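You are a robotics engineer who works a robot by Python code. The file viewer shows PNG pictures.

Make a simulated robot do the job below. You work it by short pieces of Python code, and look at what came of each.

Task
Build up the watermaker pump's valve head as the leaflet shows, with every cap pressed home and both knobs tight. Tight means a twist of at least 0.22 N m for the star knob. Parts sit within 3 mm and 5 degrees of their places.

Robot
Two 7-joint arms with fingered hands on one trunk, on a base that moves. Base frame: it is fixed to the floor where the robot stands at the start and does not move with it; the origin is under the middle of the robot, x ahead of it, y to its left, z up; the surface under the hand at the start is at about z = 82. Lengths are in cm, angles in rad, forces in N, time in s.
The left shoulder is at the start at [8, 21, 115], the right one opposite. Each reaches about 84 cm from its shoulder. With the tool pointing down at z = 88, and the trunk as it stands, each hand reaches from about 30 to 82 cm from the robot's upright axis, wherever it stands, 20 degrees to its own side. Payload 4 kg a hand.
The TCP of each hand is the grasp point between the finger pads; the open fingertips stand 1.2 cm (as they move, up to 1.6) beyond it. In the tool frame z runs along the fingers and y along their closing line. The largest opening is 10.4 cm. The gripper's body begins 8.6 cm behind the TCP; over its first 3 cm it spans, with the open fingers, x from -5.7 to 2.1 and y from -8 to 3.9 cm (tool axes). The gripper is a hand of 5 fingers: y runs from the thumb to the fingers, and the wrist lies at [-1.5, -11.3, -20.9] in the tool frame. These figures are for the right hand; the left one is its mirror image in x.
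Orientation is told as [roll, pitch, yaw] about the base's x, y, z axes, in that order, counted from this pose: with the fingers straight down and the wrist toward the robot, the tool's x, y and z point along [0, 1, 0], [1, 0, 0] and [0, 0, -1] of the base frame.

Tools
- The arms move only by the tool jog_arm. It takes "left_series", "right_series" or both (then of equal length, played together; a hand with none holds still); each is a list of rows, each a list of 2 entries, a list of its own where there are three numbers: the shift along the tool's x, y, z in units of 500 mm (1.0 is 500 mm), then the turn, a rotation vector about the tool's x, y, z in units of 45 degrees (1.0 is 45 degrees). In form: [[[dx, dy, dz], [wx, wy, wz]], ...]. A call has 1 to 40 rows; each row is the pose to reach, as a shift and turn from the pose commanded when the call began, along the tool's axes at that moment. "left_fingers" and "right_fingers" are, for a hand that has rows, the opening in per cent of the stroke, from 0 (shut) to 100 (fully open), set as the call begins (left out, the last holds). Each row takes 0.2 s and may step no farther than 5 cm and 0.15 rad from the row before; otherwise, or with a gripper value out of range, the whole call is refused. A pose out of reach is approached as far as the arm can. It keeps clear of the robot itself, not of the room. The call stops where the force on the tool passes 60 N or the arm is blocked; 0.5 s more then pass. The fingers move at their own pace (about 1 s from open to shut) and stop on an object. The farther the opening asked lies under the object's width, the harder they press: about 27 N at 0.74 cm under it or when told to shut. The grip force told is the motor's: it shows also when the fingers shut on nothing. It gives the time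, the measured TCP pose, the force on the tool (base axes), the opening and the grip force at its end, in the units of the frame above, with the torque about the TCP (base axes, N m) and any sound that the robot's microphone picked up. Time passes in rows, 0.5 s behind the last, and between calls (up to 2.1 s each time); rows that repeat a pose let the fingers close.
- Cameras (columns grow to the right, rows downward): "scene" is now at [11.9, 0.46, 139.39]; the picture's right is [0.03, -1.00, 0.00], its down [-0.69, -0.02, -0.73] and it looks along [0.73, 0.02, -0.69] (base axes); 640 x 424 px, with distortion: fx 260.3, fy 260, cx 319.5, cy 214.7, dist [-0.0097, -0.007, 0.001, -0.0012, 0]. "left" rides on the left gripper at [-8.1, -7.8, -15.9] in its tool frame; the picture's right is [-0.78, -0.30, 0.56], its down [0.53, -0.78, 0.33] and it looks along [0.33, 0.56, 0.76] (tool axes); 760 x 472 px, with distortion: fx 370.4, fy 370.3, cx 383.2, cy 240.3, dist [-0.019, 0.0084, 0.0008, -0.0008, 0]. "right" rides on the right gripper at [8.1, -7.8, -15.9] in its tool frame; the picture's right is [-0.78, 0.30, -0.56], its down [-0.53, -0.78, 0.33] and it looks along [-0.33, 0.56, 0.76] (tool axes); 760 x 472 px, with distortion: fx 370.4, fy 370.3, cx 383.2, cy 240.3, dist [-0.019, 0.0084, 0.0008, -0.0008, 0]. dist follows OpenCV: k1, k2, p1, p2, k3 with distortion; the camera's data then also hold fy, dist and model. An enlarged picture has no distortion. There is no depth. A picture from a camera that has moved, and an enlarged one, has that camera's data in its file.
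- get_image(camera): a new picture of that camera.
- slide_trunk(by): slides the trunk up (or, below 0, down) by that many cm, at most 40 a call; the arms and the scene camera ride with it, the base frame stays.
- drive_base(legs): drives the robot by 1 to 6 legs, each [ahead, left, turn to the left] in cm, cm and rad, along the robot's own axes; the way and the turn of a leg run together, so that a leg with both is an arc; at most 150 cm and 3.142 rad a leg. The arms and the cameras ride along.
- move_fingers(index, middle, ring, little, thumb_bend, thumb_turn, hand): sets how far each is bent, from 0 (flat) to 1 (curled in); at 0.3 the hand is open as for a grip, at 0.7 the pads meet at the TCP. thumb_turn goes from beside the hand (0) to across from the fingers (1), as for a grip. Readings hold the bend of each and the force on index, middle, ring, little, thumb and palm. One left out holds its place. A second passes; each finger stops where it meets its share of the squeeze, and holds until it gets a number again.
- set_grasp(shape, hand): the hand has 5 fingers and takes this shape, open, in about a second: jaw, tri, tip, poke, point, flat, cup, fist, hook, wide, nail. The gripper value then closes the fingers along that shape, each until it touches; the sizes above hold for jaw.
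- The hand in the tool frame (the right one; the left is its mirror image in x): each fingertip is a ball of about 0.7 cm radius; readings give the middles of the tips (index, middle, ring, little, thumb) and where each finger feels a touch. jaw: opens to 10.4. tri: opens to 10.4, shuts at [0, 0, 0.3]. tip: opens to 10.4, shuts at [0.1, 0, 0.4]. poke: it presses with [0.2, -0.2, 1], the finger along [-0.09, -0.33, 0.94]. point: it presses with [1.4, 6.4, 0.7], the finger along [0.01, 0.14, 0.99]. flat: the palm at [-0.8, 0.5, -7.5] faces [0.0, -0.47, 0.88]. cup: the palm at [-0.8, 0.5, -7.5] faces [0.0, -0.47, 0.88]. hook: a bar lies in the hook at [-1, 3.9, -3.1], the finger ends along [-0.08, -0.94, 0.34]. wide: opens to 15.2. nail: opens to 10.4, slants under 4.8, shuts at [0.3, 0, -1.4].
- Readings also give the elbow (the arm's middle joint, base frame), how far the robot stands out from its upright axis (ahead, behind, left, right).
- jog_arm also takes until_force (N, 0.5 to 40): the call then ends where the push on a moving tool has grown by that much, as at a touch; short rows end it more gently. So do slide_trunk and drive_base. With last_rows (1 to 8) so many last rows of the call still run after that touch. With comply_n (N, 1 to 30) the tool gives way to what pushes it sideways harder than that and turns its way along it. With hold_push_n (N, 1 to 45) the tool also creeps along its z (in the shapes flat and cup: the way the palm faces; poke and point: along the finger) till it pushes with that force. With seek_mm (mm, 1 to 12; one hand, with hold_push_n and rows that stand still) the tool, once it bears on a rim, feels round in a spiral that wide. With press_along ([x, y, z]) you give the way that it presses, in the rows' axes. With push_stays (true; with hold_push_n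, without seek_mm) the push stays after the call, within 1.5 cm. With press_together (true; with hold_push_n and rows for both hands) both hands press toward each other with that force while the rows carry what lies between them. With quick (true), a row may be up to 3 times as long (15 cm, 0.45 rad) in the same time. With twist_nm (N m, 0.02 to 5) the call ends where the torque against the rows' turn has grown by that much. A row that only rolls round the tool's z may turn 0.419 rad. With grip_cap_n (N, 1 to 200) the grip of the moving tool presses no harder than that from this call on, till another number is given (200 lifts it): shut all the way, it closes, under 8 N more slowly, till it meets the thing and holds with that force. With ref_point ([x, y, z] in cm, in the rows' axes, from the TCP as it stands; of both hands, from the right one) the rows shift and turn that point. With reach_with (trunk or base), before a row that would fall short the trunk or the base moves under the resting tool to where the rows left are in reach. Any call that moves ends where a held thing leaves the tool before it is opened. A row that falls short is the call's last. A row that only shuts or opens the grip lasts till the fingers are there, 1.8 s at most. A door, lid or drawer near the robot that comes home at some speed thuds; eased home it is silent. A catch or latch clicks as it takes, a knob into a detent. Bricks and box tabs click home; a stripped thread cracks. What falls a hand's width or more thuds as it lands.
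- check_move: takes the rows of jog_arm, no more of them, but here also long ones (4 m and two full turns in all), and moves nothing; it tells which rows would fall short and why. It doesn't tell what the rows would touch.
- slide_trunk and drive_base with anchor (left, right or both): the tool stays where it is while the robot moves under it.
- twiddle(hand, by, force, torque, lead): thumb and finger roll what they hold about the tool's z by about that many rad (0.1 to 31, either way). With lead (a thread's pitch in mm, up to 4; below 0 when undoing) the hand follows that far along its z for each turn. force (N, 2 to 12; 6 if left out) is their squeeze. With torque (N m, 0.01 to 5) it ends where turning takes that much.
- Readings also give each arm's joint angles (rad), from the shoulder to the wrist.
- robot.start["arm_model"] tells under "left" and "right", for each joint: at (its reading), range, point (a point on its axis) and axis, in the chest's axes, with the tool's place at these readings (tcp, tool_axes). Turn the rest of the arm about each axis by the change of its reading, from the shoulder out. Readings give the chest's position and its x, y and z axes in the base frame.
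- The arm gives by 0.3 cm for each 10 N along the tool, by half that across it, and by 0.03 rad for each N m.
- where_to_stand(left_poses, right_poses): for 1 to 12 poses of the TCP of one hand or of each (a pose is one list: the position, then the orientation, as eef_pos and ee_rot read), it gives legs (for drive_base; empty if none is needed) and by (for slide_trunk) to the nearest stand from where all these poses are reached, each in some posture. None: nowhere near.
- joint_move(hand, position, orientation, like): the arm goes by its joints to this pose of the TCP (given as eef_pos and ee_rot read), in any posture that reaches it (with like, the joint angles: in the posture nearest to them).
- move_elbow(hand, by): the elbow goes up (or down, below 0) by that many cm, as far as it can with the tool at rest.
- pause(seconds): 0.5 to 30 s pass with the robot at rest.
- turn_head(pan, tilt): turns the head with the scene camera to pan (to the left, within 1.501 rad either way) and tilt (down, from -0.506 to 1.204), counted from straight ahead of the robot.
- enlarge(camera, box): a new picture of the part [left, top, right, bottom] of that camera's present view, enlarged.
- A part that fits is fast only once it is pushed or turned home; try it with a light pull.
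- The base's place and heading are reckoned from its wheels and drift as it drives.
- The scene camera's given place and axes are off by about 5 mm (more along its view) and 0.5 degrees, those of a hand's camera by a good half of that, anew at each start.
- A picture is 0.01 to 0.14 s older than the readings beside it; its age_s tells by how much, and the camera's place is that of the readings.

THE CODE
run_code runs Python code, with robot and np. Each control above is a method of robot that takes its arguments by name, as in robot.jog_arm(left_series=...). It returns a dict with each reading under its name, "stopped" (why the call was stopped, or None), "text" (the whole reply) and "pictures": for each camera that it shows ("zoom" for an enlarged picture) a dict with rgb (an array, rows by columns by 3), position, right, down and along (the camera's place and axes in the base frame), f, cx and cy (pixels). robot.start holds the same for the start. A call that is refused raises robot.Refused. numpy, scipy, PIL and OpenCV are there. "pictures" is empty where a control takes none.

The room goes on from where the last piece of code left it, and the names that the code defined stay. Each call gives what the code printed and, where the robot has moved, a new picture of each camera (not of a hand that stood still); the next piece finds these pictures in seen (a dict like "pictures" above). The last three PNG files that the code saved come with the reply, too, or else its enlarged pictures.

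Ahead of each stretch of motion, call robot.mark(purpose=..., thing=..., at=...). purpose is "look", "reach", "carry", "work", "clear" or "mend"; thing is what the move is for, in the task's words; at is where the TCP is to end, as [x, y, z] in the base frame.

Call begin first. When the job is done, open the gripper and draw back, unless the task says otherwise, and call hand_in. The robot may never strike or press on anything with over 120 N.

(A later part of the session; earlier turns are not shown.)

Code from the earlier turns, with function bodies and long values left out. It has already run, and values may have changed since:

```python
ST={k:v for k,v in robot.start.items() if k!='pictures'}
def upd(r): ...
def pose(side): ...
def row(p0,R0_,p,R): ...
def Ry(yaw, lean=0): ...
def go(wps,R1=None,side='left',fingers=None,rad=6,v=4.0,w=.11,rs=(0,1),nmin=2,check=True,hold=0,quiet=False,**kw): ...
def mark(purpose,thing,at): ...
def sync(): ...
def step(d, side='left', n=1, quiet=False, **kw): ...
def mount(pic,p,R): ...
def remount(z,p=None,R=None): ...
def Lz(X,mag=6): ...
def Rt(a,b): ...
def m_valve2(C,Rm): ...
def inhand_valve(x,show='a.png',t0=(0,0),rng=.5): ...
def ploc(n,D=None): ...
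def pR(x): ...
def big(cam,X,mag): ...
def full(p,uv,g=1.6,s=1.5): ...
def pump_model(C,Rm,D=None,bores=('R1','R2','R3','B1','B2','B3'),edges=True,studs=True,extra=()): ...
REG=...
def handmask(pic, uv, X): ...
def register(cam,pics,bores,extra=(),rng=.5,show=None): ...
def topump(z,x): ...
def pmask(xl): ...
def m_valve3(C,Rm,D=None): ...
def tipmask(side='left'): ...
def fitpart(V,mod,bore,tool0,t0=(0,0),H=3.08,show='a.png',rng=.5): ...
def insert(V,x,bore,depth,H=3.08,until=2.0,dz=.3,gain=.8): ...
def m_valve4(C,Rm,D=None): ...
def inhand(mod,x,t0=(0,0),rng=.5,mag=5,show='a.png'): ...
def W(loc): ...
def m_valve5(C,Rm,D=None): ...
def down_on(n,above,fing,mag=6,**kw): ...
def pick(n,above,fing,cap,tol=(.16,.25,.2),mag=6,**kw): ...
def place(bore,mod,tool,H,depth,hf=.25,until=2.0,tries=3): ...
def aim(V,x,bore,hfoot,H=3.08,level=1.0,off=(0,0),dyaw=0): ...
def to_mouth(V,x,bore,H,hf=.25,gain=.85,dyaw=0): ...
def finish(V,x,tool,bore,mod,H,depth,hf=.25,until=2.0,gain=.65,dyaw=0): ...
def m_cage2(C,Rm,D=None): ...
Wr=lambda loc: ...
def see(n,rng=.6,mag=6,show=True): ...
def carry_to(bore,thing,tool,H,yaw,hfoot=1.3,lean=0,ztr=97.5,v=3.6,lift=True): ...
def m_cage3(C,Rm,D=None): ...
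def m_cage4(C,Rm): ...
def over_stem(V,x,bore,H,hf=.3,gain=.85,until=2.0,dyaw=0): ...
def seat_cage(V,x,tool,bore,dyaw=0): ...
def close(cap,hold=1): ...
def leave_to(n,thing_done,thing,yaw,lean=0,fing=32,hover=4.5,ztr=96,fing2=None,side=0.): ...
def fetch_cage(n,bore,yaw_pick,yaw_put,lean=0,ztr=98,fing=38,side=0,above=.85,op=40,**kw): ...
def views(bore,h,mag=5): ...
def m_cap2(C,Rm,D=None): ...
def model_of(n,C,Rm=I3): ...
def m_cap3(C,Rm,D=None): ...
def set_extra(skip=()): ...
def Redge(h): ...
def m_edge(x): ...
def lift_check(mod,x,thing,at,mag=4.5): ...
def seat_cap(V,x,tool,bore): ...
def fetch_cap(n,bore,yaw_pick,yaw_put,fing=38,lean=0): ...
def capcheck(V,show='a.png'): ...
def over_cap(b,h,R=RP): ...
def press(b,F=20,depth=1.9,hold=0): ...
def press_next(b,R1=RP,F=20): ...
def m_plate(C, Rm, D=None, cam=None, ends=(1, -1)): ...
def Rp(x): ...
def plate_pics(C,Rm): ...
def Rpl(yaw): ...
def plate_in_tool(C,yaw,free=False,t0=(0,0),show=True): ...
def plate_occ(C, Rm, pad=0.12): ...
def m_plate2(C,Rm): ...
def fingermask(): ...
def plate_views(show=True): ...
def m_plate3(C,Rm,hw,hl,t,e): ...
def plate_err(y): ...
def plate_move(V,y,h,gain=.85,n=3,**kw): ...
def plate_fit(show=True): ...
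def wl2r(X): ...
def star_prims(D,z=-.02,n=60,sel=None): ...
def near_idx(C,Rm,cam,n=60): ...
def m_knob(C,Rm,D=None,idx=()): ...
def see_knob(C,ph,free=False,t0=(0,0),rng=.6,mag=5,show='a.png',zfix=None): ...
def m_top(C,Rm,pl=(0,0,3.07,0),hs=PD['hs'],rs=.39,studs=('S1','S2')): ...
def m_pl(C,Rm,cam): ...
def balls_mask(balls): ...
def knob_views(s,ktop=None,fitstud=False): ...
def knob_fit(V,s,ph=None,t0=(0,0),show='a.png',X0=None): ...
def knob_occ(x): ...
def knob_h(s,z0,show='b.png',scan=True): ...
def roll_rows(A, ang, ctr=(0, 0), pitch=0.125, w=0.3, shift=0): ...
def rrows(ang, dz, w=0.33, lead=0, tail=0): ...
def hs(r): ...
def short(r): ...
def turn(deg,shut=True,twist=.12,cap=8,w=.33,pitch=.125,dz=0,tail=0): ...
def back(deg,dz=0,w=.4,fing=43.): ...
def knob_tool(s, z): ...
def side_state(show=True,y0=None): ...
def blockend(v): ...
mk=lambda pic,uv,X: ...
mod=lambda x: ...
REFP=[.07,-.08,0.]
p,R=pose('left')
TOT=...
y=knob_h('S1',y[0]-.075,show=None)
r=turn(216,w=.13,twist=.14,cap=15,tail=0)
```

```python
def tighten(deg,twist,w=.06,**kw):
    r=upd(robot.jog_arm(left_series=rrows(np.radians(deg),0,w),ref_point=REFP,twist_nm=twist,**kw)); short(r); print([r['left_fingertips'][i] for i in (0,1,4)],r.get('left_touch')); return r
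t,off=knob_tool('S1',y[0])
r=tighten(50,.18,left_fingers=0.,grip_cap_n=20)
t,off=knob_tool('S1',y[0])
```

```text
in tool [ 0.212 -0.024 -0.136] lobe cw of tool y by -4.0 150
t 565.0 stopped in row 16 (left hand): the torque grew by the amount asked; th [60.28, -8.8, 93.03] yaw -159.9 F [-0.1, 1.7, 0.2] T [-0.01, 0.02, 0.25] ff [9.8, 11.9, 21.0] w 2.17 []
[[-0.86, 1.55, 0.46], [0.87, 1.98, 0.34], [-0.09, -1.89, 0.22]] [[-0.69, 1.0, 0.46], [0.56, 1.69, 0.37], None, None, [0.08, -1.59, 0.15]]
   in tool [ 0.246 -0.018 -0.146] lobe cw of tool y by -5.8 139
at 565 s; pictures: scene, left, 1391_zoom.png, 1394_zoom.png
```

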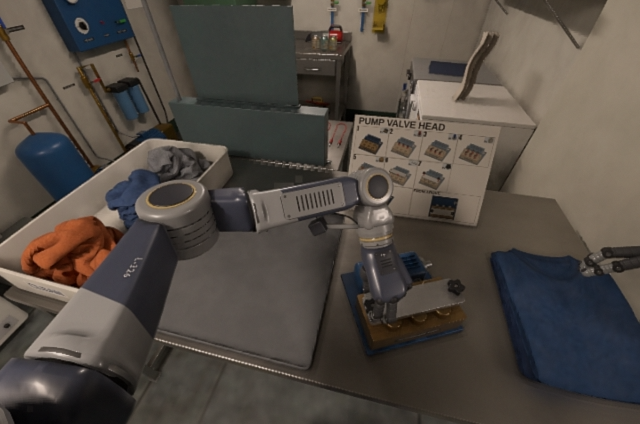

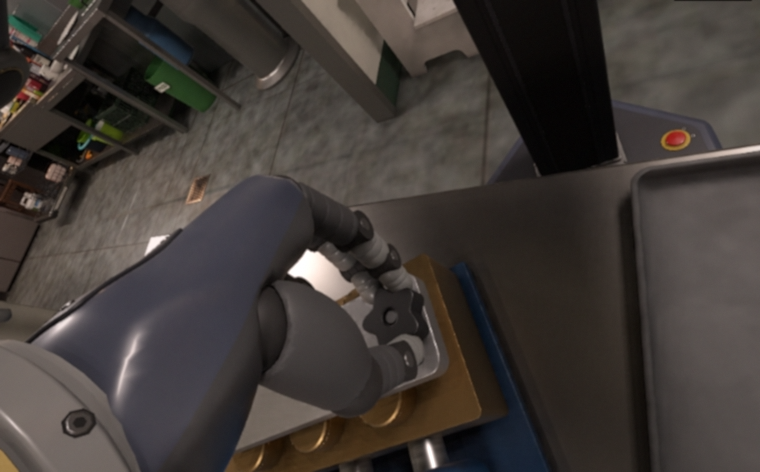

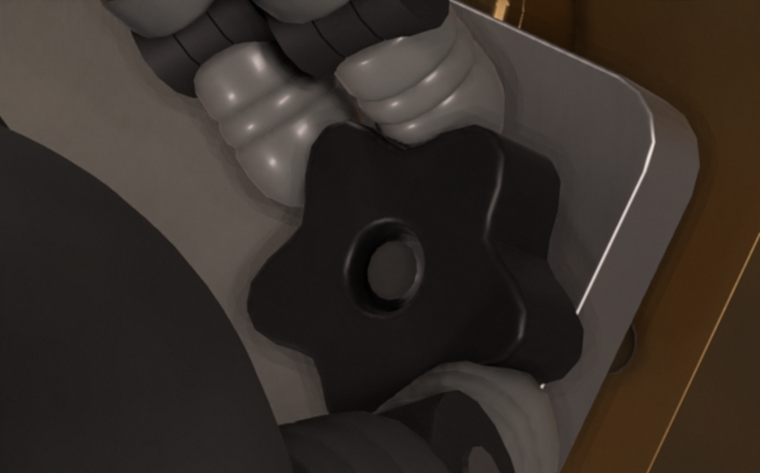

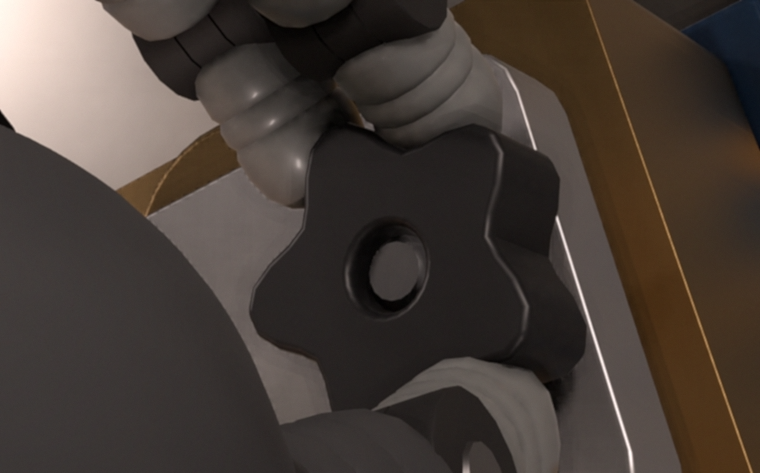

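```python
r=tighten(22,.14,w=.045)
t,off=knob_tool('S1',y[0])
```

```text
t 569.5 stopped in row 10 (left hand): the torque grew by the amount asked; th [60.39, -8.77, 93.16] yaw 179.8 F [-1.3, 0.9, -0.2] T [-0.04, -0.02, 0.35] ff [9.7, 11.2, 21.3] w 2.14 []
[[-0.97, 1.48, 0.4], [0.87, 1.98, 0.34], [0.01, -1.91, 0.23]] [[-0.9, 1.17, 0.26], [0.49, 1.74, 0.41], None, None, [0.22, -1.46, 0.31]]
   in tool [ 0.21   0.009 -0.136] lobe cw of tool y by -6.1 142
at 569 s; pictures: scene, left, 1398_zoom.png
```

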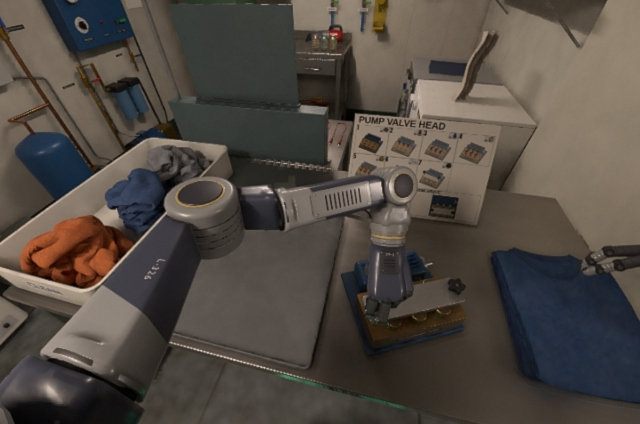

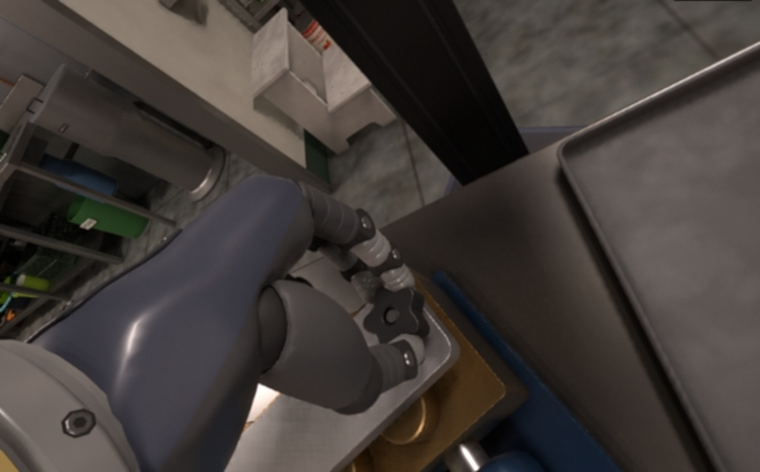

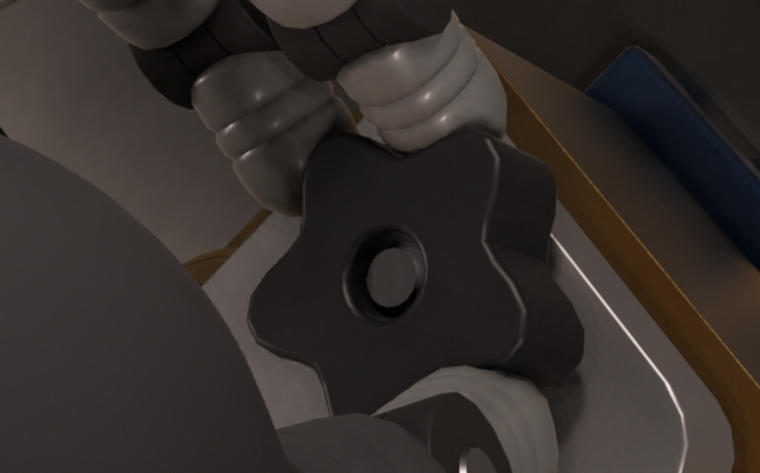

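```python
y2=knob_h('S2',4.93)
head=np.degrees(y2[1]+REG['left'][3]); head=(head+20)%72-20; print('lobe heading',head)
p,R=pose('left'); K2=np.array([65.43,-27.0,93.2])
def via(yaw1):
    rows=[]; n=16; y0=-180.2
    P_=[p+[0,0,3.2]+(K2+[0,0,2.8]-p-[0,0,3.2])*(i+1)/n for i in range(n)]
    return [row(p,R,p+[0,0,3.2],R)]+[row(p,R,P_[i],Ry(y0+(yaw1-y0)*(i+1)/n)) for i in range(n)]+[row(p,R,K2-[0,0,.25],Ry(yaw1))]
for yw in (30,34,38):
    print(yw,robot.check_move(left_series=via(yw))['text'][:200].replace('\n',' | '))
```

```text
knob S2 top 4.953 gap 0.023 phase 28.5 119 0.88 | plate reg [ 0.106  0.18  -0.128] 429 0.25
lobe heading 44.117004871182374
30 left hand would fall short: row 15 (row 15: joint 4 at its end (1 is at the shoulder); short by 0.8 cm and 3.63 rad; another posture of the arm reaches the last pose; with reach_with the robot looks f
34 left hand would fall short: row 15 (row 15: joint 4 at its end (1 is at the shoulder); short by 0.9 cm and 3.56 rad; another posture of the arm reaches the last pose; with reach_with the robot looks f
38 left hand would fall short: row 15 (row 15: joint 4 at its end (1 is at the shoulder); short by 0.8 cm and 3.508 rad; another posture of the arm reaches the last pose; with reach_with the robot looks
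at 569 s; pictures: scene, b.png
```

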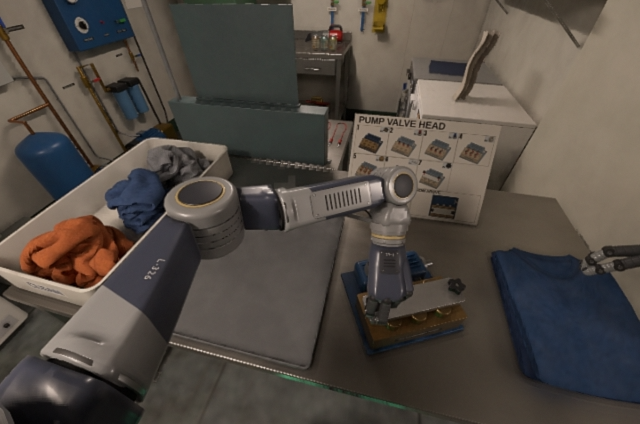

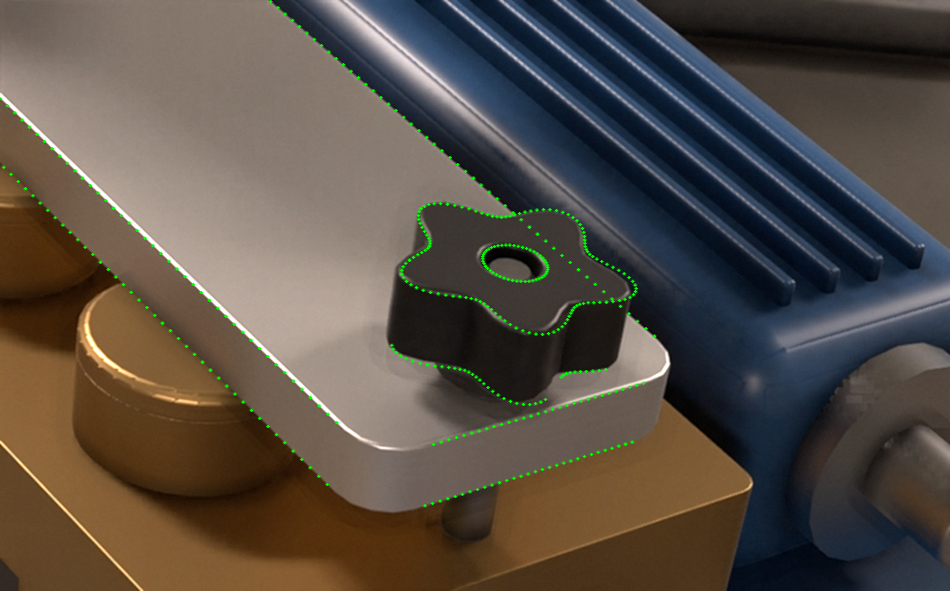

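```python
p,R=pose('left')
mark('clear','star knob',p+[0,0,2.6])
r=upd(robot.jog_arm(left_series=[row(p,R,p+[0,0,z],R) for z in (0,0,.2,1.2,2.7)],left_fingers=44.)); short(r)
assert not r['stopped']
p,R=pose('left'); K2=np.array([65.43,-27.0,92.97]); mark('reach','star knob',K2)
r=go([[p[0],p[1],96.6],[K2[0],K2[1],96.6],K2+[0,0,2.2]],Ry(-33),rad=3,v=2.5,w=.145,rs=(0,.9)); print(hs(r))
xk,tk=see_knob(K2+[0,0,.25],np.radians(-33),rng=.6)
```

```text
t 572.3 None [60.31, -8.72, 95.72] yaw 179.0 F [0.3, -0.1, 0.0] T [0.01, -0.04, 0.02] ff [0.0, 0.0, 0.1] w 4.56 []
t 578.2 stopped None | eef_pos [65.53, -26.91, 95.0] ee_rot [-0.001, -0.001, -0.571] wrist_force [0.6, 0.1, 0.1] wrist_torque [0.0, 0.0, -0.03] width 4.56 grasp_force 0.0 finger forces [0.0, 0.0, 0.0, 0.1, 0.0, 0.0]
    left joints allow a turn about the tool's z of: [1.745, -1.222]
[]
knob [ 65.524 -26.867  93.128] [-31.198   0.      0.   ] 173 / 212 0.55 tool [ 0.035 -0.03   1.872] lobe off tool y 1.5
at 578 s; pictures: scene, left, a.png
```

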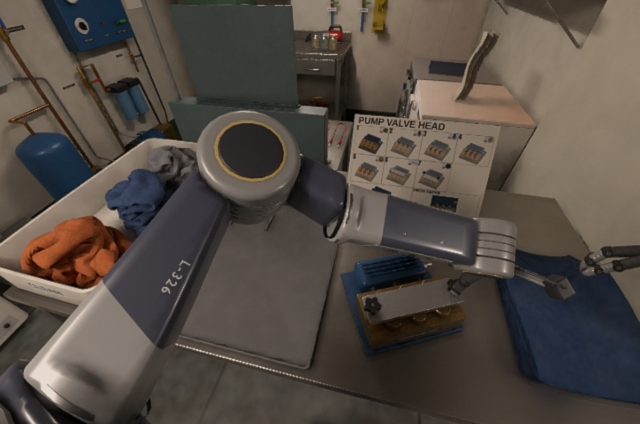

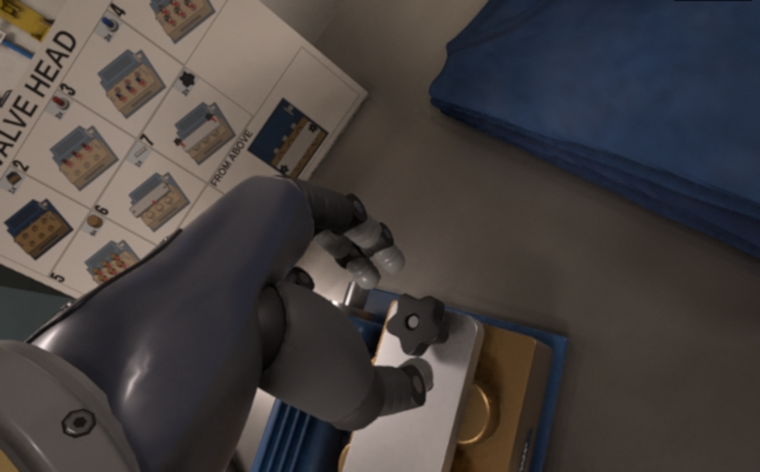

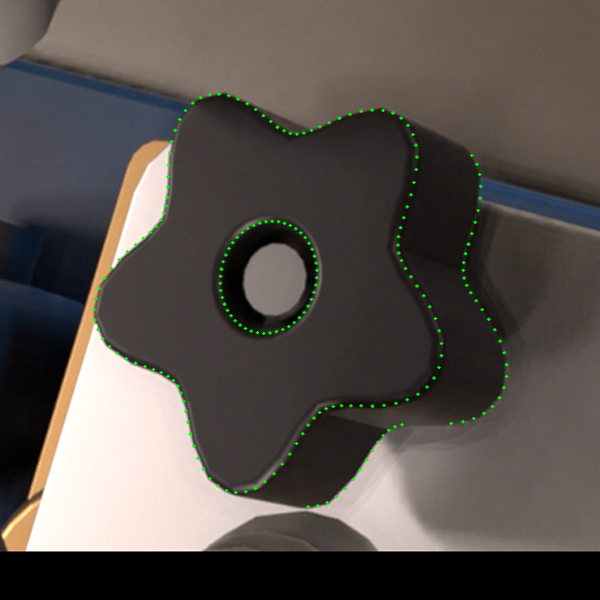

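```python
p,R=pose('left')
r=step(R@np.array([-.06,.03,2.08]),n=3,quiet=True); short(r)
t,off=knob_tool('S2',4.93)
if not r['stopped'] and abs(t[2]+.22)<.2:
    mark('work','star knob',pose('left')[0])
    r=upd(robot.jog_arm(left_series=rrows(np.radians(94),.02,.075,lead=1),ref_point=REFP,twist_nm=.34,left_fingers=0.,grip_cap_n=20)); short(r); print(r['stopped'])
    t,off=knob_tool('S2',4.93)
```

```text
t 579.4 None [65.54, -27.03, 93.0] yaw -32.7 F [-0.2, -0.9, -0.2] T [-0.01, -0.01, 0.0] ff [0.0, 0.0, 0.0] w 4.56 []
   in tool [ 0.094 -0.055 -0.173] lobe cw of tool y by -1.4 151
t 587.5 None [65.46, -27.02, 92.92] yaw -126.2 F [-3.3, 3.4, -0.4] T [0.02, 0.0, 0.36] ff [10.0, 17.7, 23.0] w 1.99 ['heard: pop, pop, pop']
None
   in tool [ 0.11   0.042 -0.157] lobe cw of tool y by -5.2 140
at 588 s; pictures: scene, left, 1415_zoom.png, 1418_zoom.png
```

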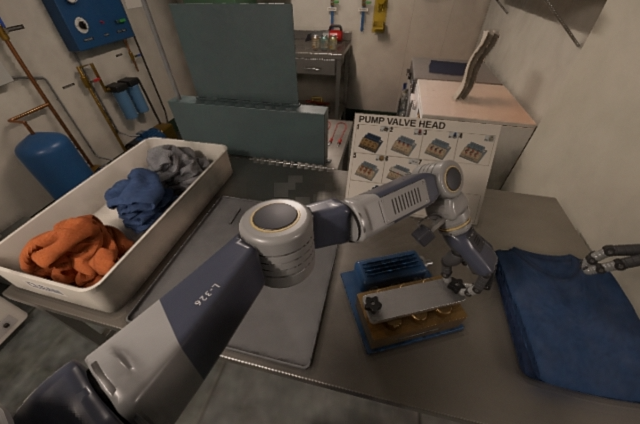

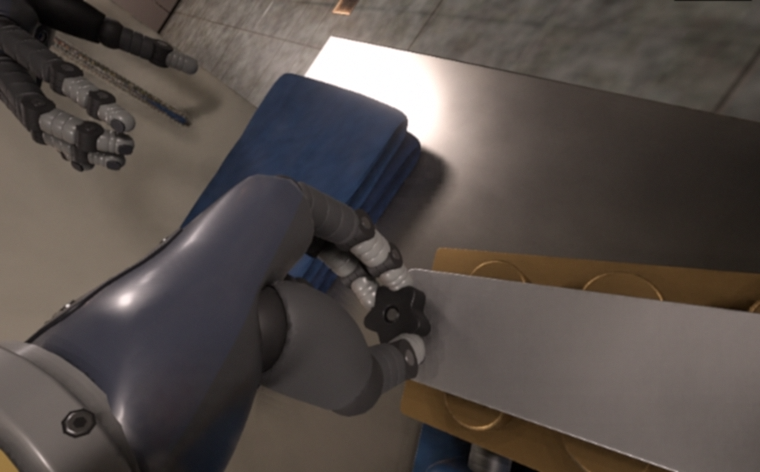

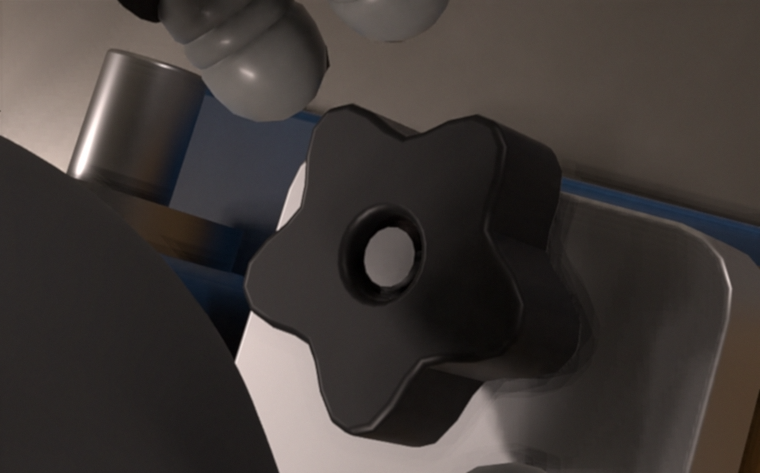

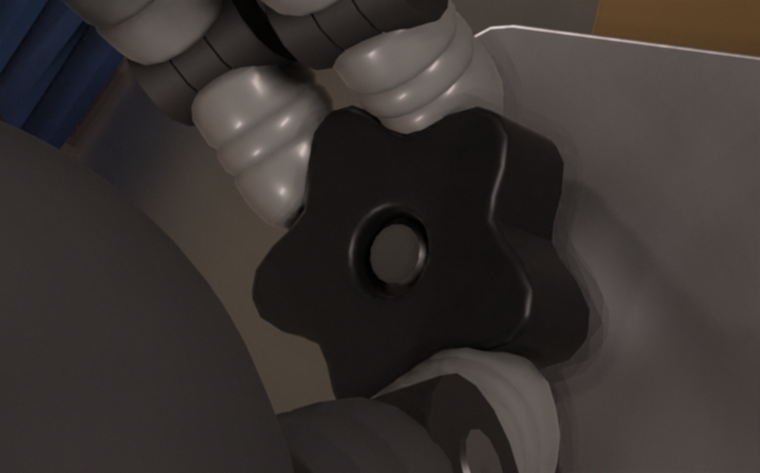

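```python
print(r['text'][-200:])
p,R=pose('left'); mark('clear','star knob',p)
r=upd(robot.jog_arm(left_series=[[[0,0,0],[0,0,0]]]*3,left_fingers=44.)); short(r)
r=upd(robot.pause(seconds=3)); short(r)
ys=side_state()
```

```text
: [56.2, 27.0, 29.7, 75.3]
chest position: [23.21, -0.09, 118.07]
chest axes: [[1.0, 0.0098, -0.002], [-0.0098, 1.0, 0.0021], [0.002, -0.0021, 1.0]]
head pan, tilt: [0.035, 0.752]
heard: pop, pop, pop
t 589.7 None [65.48, -27.08, 92.87] yaw -126.5 F [-0.4, 0.7, -0.9] T [0.0, -0.04, 0.02] ff [0.0, 0.0, 0.1] w 4.53 ['heard: snap, snap, snap']
t 592.7 None [65.47, -27.07, 92.86] yaw -126.5 F [-0.2, 0.4, -0.3] T [-0.03, 0.01, 0.01] ff [0.0, 0.0, 0.0] w 4.53 []
block [ 0.    -0.006 -0.009] 187 0.31
plate u 0.054 z 3.035 yaw/tx/ty [-0.254 -0.068 -0.015] top at S1 3.024 S2 3.046 566 0.18
B1 [-0.005  0.004  1.908] 62 0.35
B2 [0.014 0.023 1.886] 86 0.54
B3 [0.054 0.011 1.889] 48 0.39
at 593 s; pictures: scene, left, b.png
```

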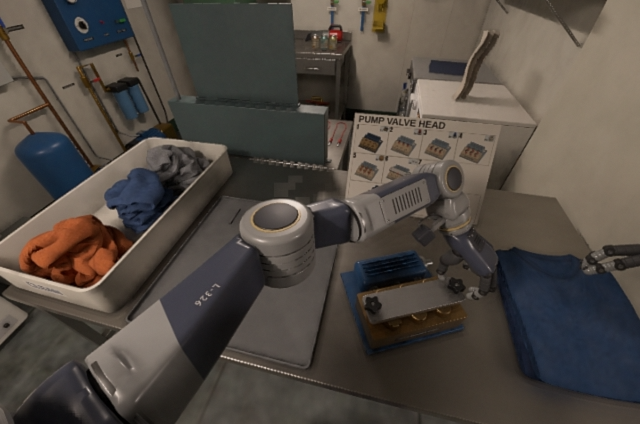

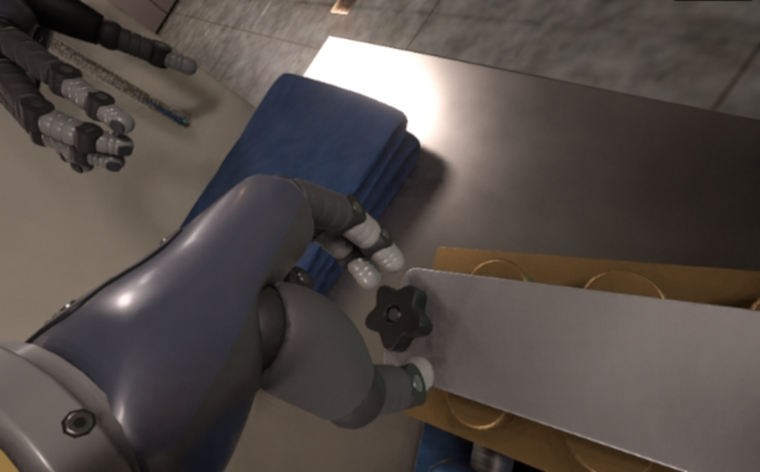

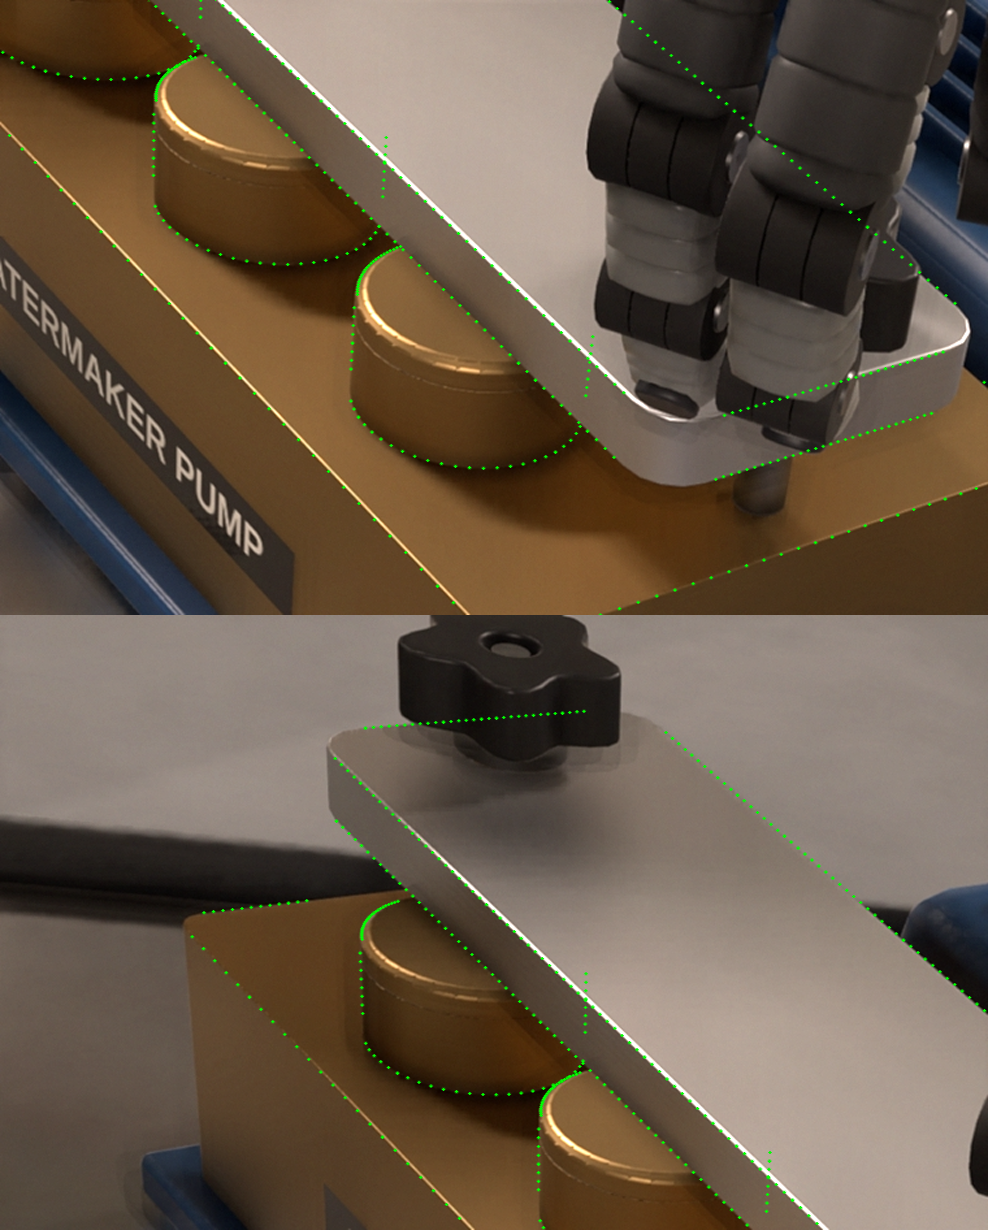

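```python
p,R=pose('left'); K1=np.array([60.42,-8.85,93.0]); mark('reach','star knob',K1)
r=go([[p[0],p[1],96.3],[K1[0],K1[1],96.3],K1+[0,0,2.1]],Ry(-102),rad=2.5,v=2.8,rs=(.15,.9)); print(hs(r))
xk,tk=see_knob(K1+[0,0,.2],np.radians(-102),rng=.6)
```

```text
t 595.4 stopped None | eef_pos [60.5, -8.7, 95.33] ee_rot [0.0, 0.006, -1.786] wrist_force [-0.5, -0.4, -0.4] wrist_torque [-0.04, -0.01, 0.01] width 4.53 grasp_force 0.2 finger forces [0.0, 0.0, 0.1, 0.0, 0.0, 0.0]
    left joints allow a turn about the tool's z of: [2.443, -3.316]
[]
knob [60.584 -8.892 93.036] [-101.457    0.       0.   ] 188 / 212 0.46 tool [0.123 0.183 2.292] lobe off tool y 0.9
at 595 s; pictures: scene, left, a.png
```

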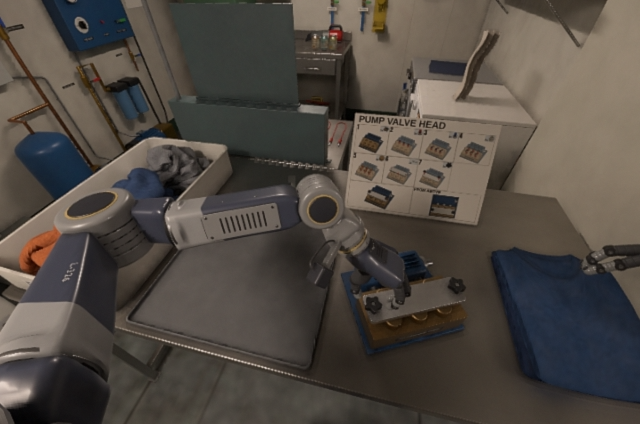

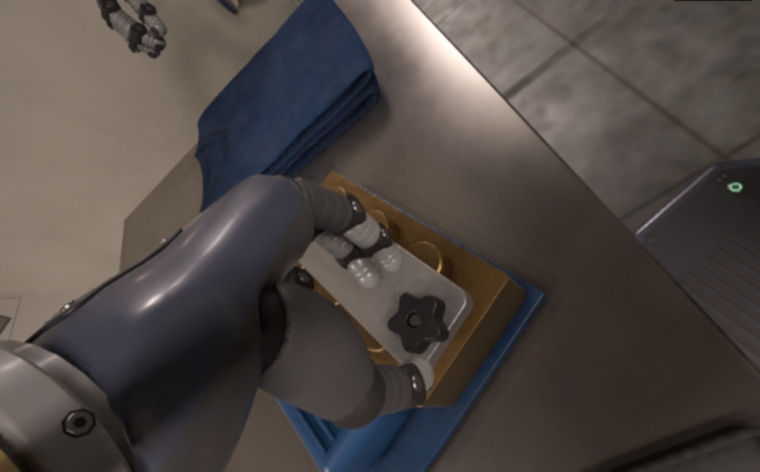

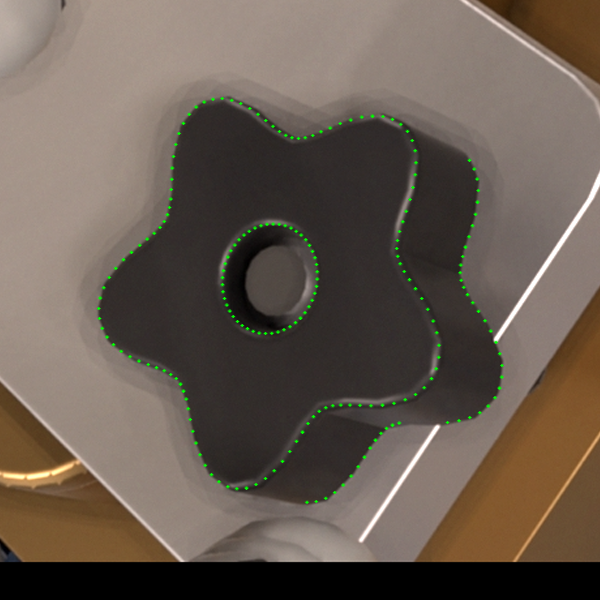

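```python
p,R=pose('left')
r=step(R@np.array([0,.2,2.45]),n=3,quiet=True); short(r)
t,off=knob_tool('S1',4.93); h0=np.degrees(ST['left_ee_rot'][2])-off
if not r['stopped'] and abs(t[2]+.22)<.22 and np.hypot(t[0]-.12,t[1]+.05)<.2:
    mark('work','star knob',pose('left')[0])
    r=upd(robot.jog_arm(left_series=rrows(np.radians(60),0,.05,lead=1),ref_point=REFP,twist_nm=.3,left_fingers=0.,grip_cap_n=20)); short(r); print(r['stopped'])
    t,off=knob_tool('S1',4.93); print('knob turned',h0-(np.degrees(ST['left_ee_rot'][2])-off))
```

```text
t 596.4 None [60.47, -8.9, 92.93] yaw -102.2 F [-0.2, 0.2, -0.3] T [0.02, -0.05, 0.03] ff [0.0, 0.0, 0.0] w 4.53 []
   in tool [ 0.093  0.062 -0.221] lobe cw of tool y by -0.7 187
t 603.2 stopped in row 23 (left hand): the torque grew by the amount asked; th [60.48, -8.94, 92.75] yaw -157.8 F [2.1, 1.7, 0.4] T [0.01, -0.01, 0.19] ff [7.9, 15.8, 20.5] w 2.04 []
stopped in row 23 (left hand): the torque grew by the amount asked; the commanded pose is now the measured one
   in tool [ 0.028  0.141 -0.256] lobe cw of tool y by -8.6 146
knob turned 47.764091858711055
at 603 s; pictures: scene, left, 1434_zoom.png, 1437_zoom.png
```

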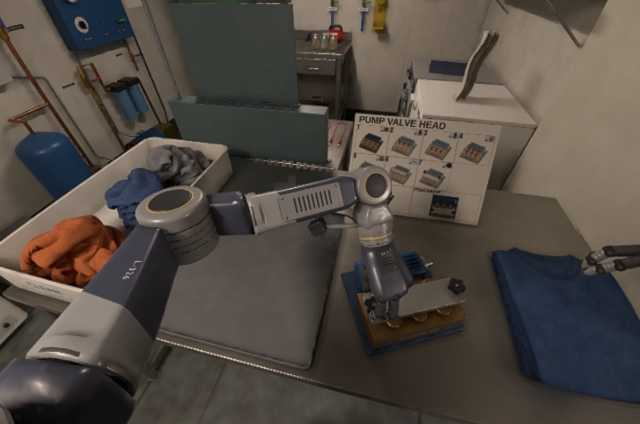

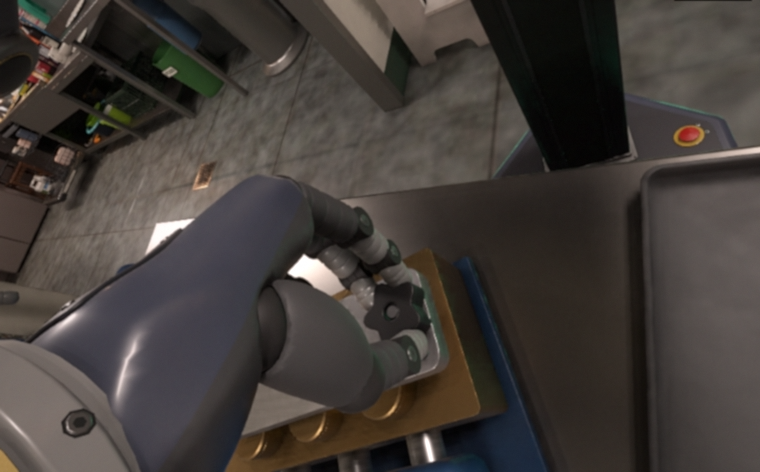

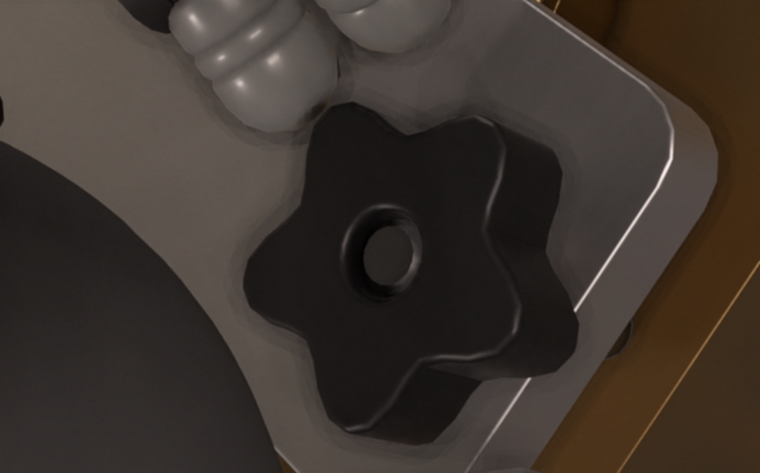

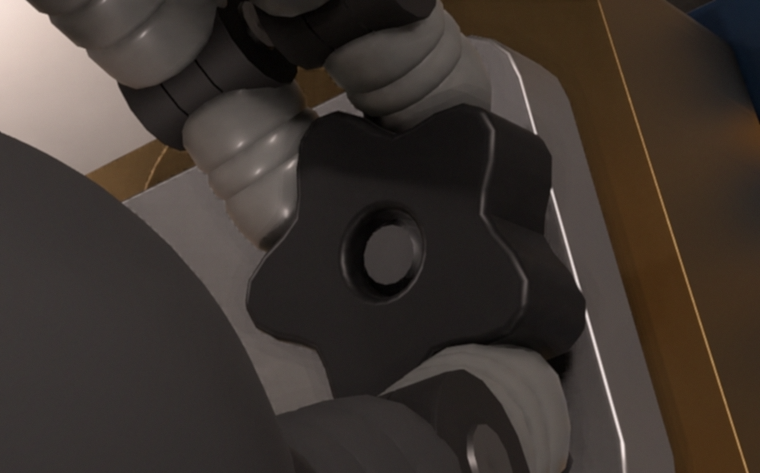

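```python
h1=np.degrees(ST['left_ee_rot'][2])-off
r=tighten(32,.19,w=.045)
t,off=knob_tool('S1',4.93); print('knob turned',(h1-(np.degrees(ST['left_ee_rot'][2])-off)+180)%360-180)
```

```text
t 605.6 stopped in row 6 (left hand): the torque grew by the amount asked; the [60.53, -8.95, 92.76] yaw -167.2 F [-0.2, 0.7, -0.5] T [-0.01, 0.05, 0.36] ff [8.2, 18.5, 21.7] w 2.04 []
[[-1.0, 1.69, 0.46], [1.03, 1.66, 0.35], [-0.29, -1.71, 0.23]] [[-0.68, 1.37, 0.35], [0.66, 1.52, 0.26], None, None, [-0.01, -1.27, 0.22]]
   in tool [ 0.007  0.191 -0.266] lobe cw of tool y by -10.7 145
knob turned 7.318005654531362
at 606 s; pictures: scene, left, 1441_zoom.png
```

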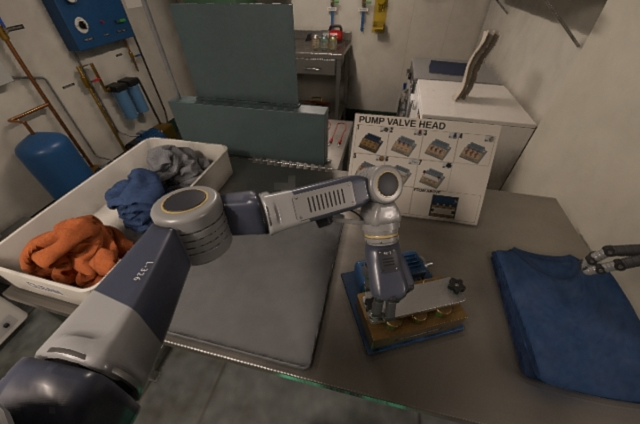

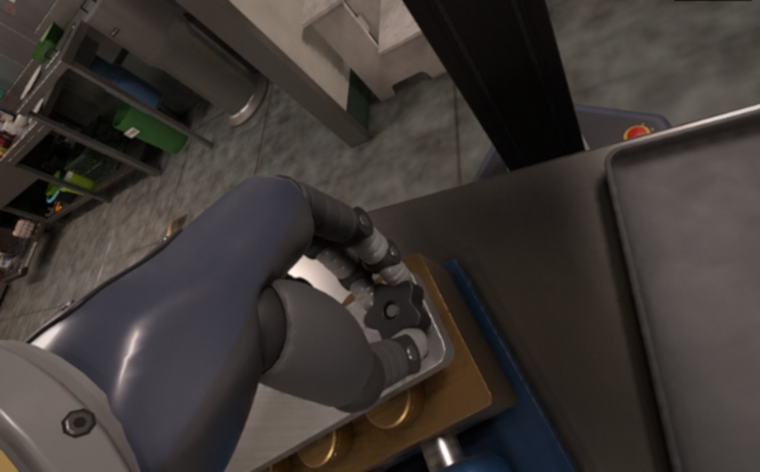

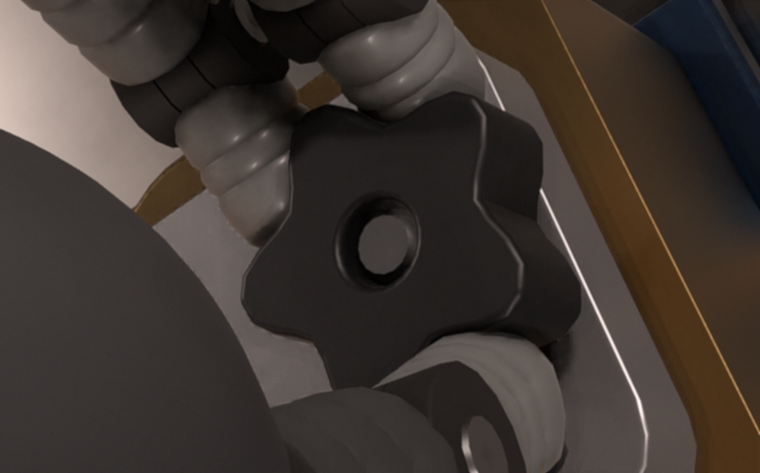

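```python
h2=np.degrees(ST['left_ee_rot'][2])-off
r=upd(robot.pause(seconds=1)); short(r)
t,off=knob_tool('S1',4.93); print('knob turned',(h2-(np.degrees(ST['left_ee_rot'][2])-off)+180)%360-180)
ys=side_state(show=False)
```

```text
t 606.6 None [60.62, -8.92, 92.88] yaw -167.2 F [-1.6, 0.6, 0.2] T [0.0, 0.04, 0.35] ff [8.4, 18.5, 21.9] w 2.04 []
   in tool [ 0.003  0.192 -0.274] lobe cw of tool y by -10.7 145
knob turned 0.00026443826578770313
block [-0.07   0.055 -0.166] 189 0.31
plate u 0.103 z 3.000 yaw/tx/ty [-0.557 -0.438 -0.113] top at S1 2.927 S2 3.072 626 0.25
B1 [-0.005 -0.01   1.923] 70 0.27
B2 [0.005 0.021 1.898] 85 0.50
B3 [0.035 0.004 1.915] 52 0.37
at 607 s; pictures: scene, 1447_zoom.png, 1448_zoom.png, 1449_zoom.png
```

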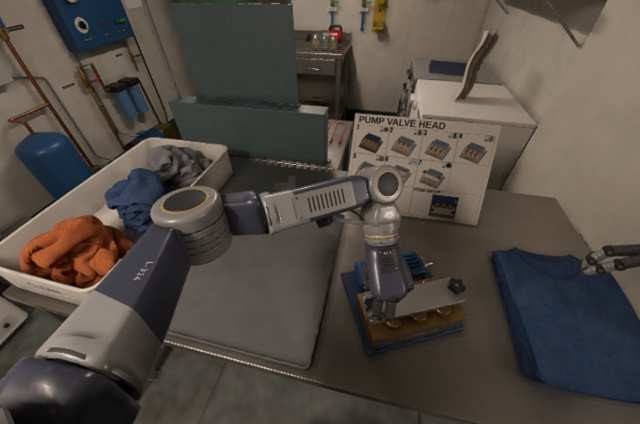

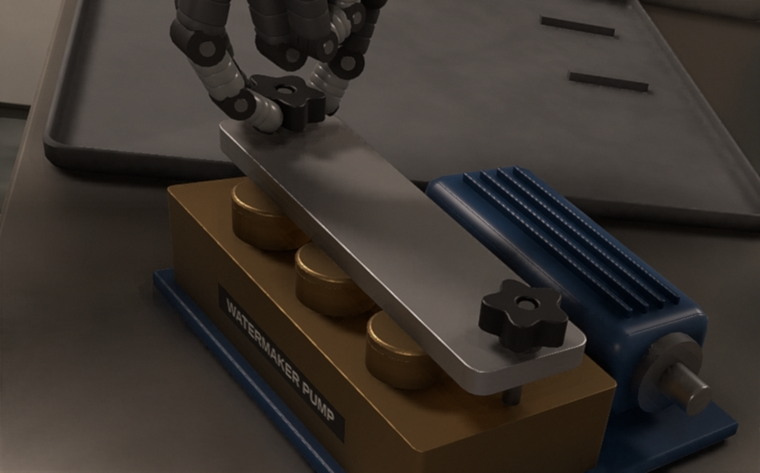

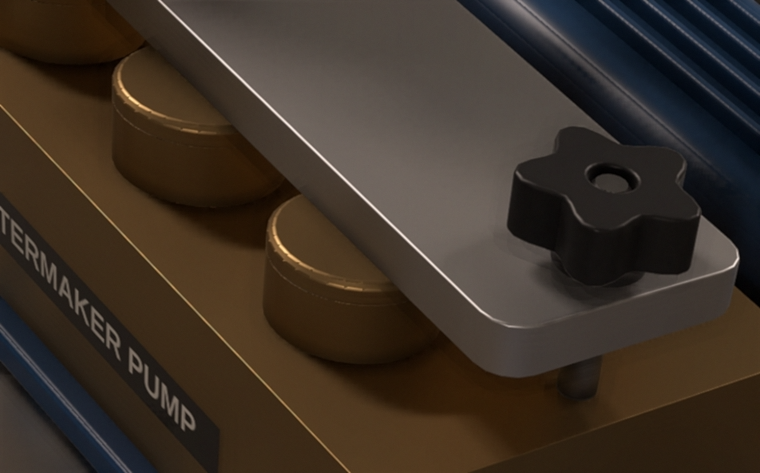

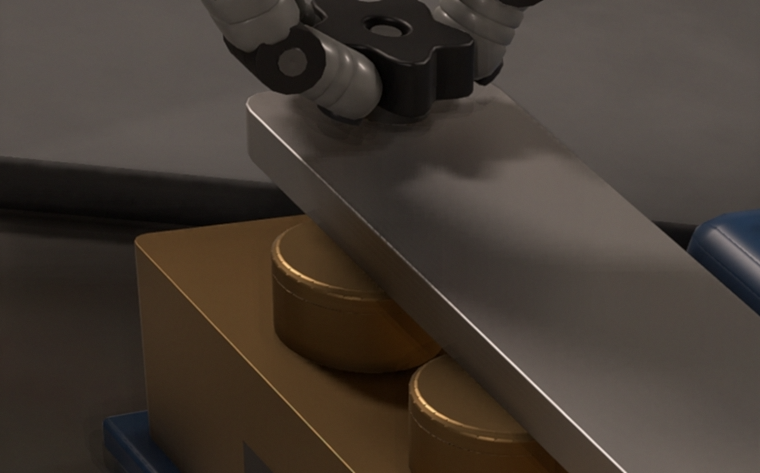

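```python
p,R=pose('left')
mark('clear','star knob',p+[0,0,2.6])
r=upd(robot.jog_arm(left_series=[row(p,R,p+[0,0,z],R) for z in (0,0,.2,1.2,2.7)],left_fingers=44.)); short(r)
assert not r['stopped']
p,R=pose('left'); K2=np.array([65.48,-27.0,92.95]); mark('reach','star knob',K2)
r=go([[p[0],p[1],96.3],[K2[0],K2[1],96.3],K2+[0,0,2.1]],Ry(-49),rad=3,v=2.5,w=.145,rs=(0,.9)); print(hs(r))
xk,tk=see_knob(K2+[0,0,.2],np.radians(-49),rng=.6)
```

```text
t 608.9 None [60.69, -8.9, 95.62] yaw -168.0 F [1.0, -0.7, 0.2] T [0.04, 0.0, -0.01] ff [0.0, 0.1, 0.0] w 4.66 []
t 613.9 stopped None | eef_pos [65.51, -27.07, 95.1] ee_rot [0.0, 0.002, -0.856] wrist_force [-0.3, -0.4, 0.5] wrist_torque [-0.01, 0.03, -0.02] width 4.66 grasp_force 0.1 finger forces [0.0, 0.0, 0.1, 0.0, 0.1, 0.0]
    left joints allow a turn about the tool's z of: [1.396, -1.571]
[]
knob [ 65.497 -26.997  93.101] [-48.731   0.      0.   ] 174 / 212 0.63 tool [ 0.038 -0.059  1.999] lobe off tool y 0.3
at 614 s; pictures: scene, left, a.png
```

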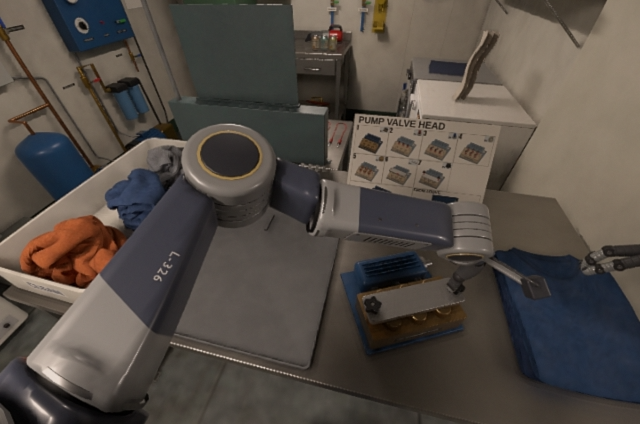

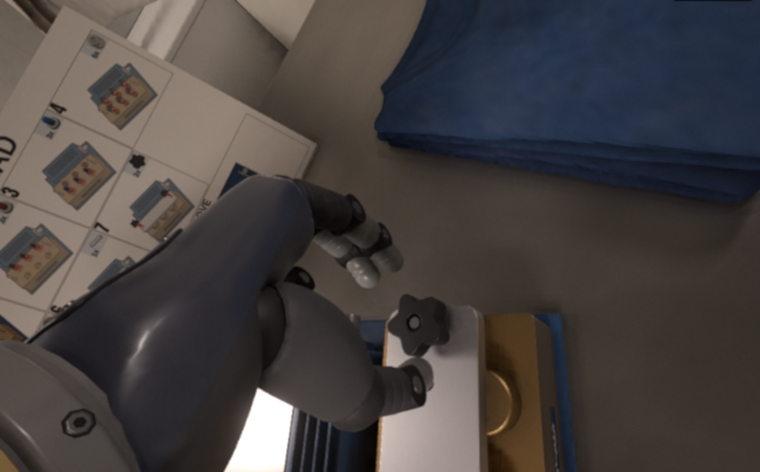

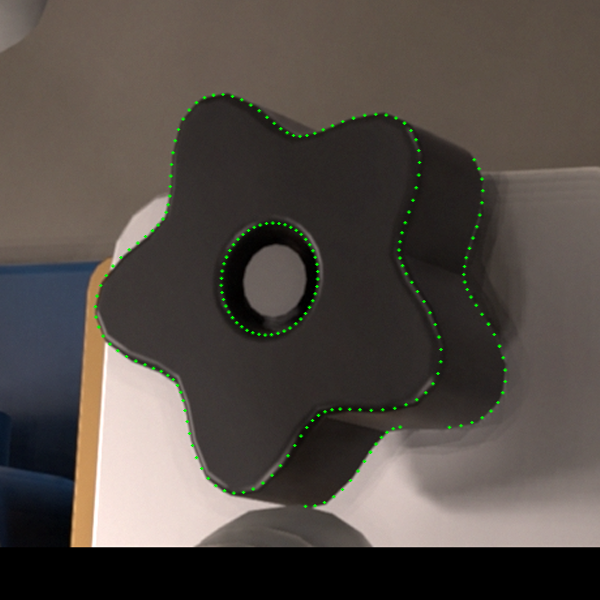

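```python
p,R=pose('left')
r=step(R@np.array([-.06,0,2.2]),n=3,quiet=True); short(r)
t,off=knob_tool('S2',4.93); h0=np.degrees(ST['left_ee_rot'][2])-off
if not r['stopped'] and abs(t[2]+.22)<.22 and np.hypot(t[0]-.12,t[1]+.05)<.2:
    mark('work','star knob',pose('left')[0])
    r=upd(robot.jog_arm(left_series=rrows(np.radians(66),0,.05,lead=1),ref_point=REFP,twist_nm=.3,left_fingers=0.,grip_cap_n=20)); short(r); print(r['stopped'])
    t,off=knob_tool('S2',4.93); print('knob turned',h0-(np.degrees(ST['left_ee_rot'][2])-off))
```

```text
t 615.4 None [65.5, -27.07, 92.77] yaw -49.0 F [0.5, -0.4, -0.9] T [-0.02, 0.02, 0.02] ff [0.0, 0.0, 0.0] w 4.66 []
   in tool [ 0.143 -0.064 -0.327] lobe cw of tool y by -0.2 152
t 618.8 stopped in row 8 (left hand): the torque grew by the amount asked; the [65.61, -26.97, 92.8] yaw -63.8 F [-0.7, 2.3, 0.3] T [0.01, -0.01, 0.33] ff [7.6, 14.9, 21.4] w 2.05 []
stopped in row 8 (left hand): the torque grew by the amount asked; the commanded pose is now the measured one
   in tool [-0.05   0.003 -0.257] lobe cw of tool y by -14.5 134
knob turned 0.40849898593392453
at 619 s; pictures: scene, left, 1459_zoom.png, 1462_zoom.png
```

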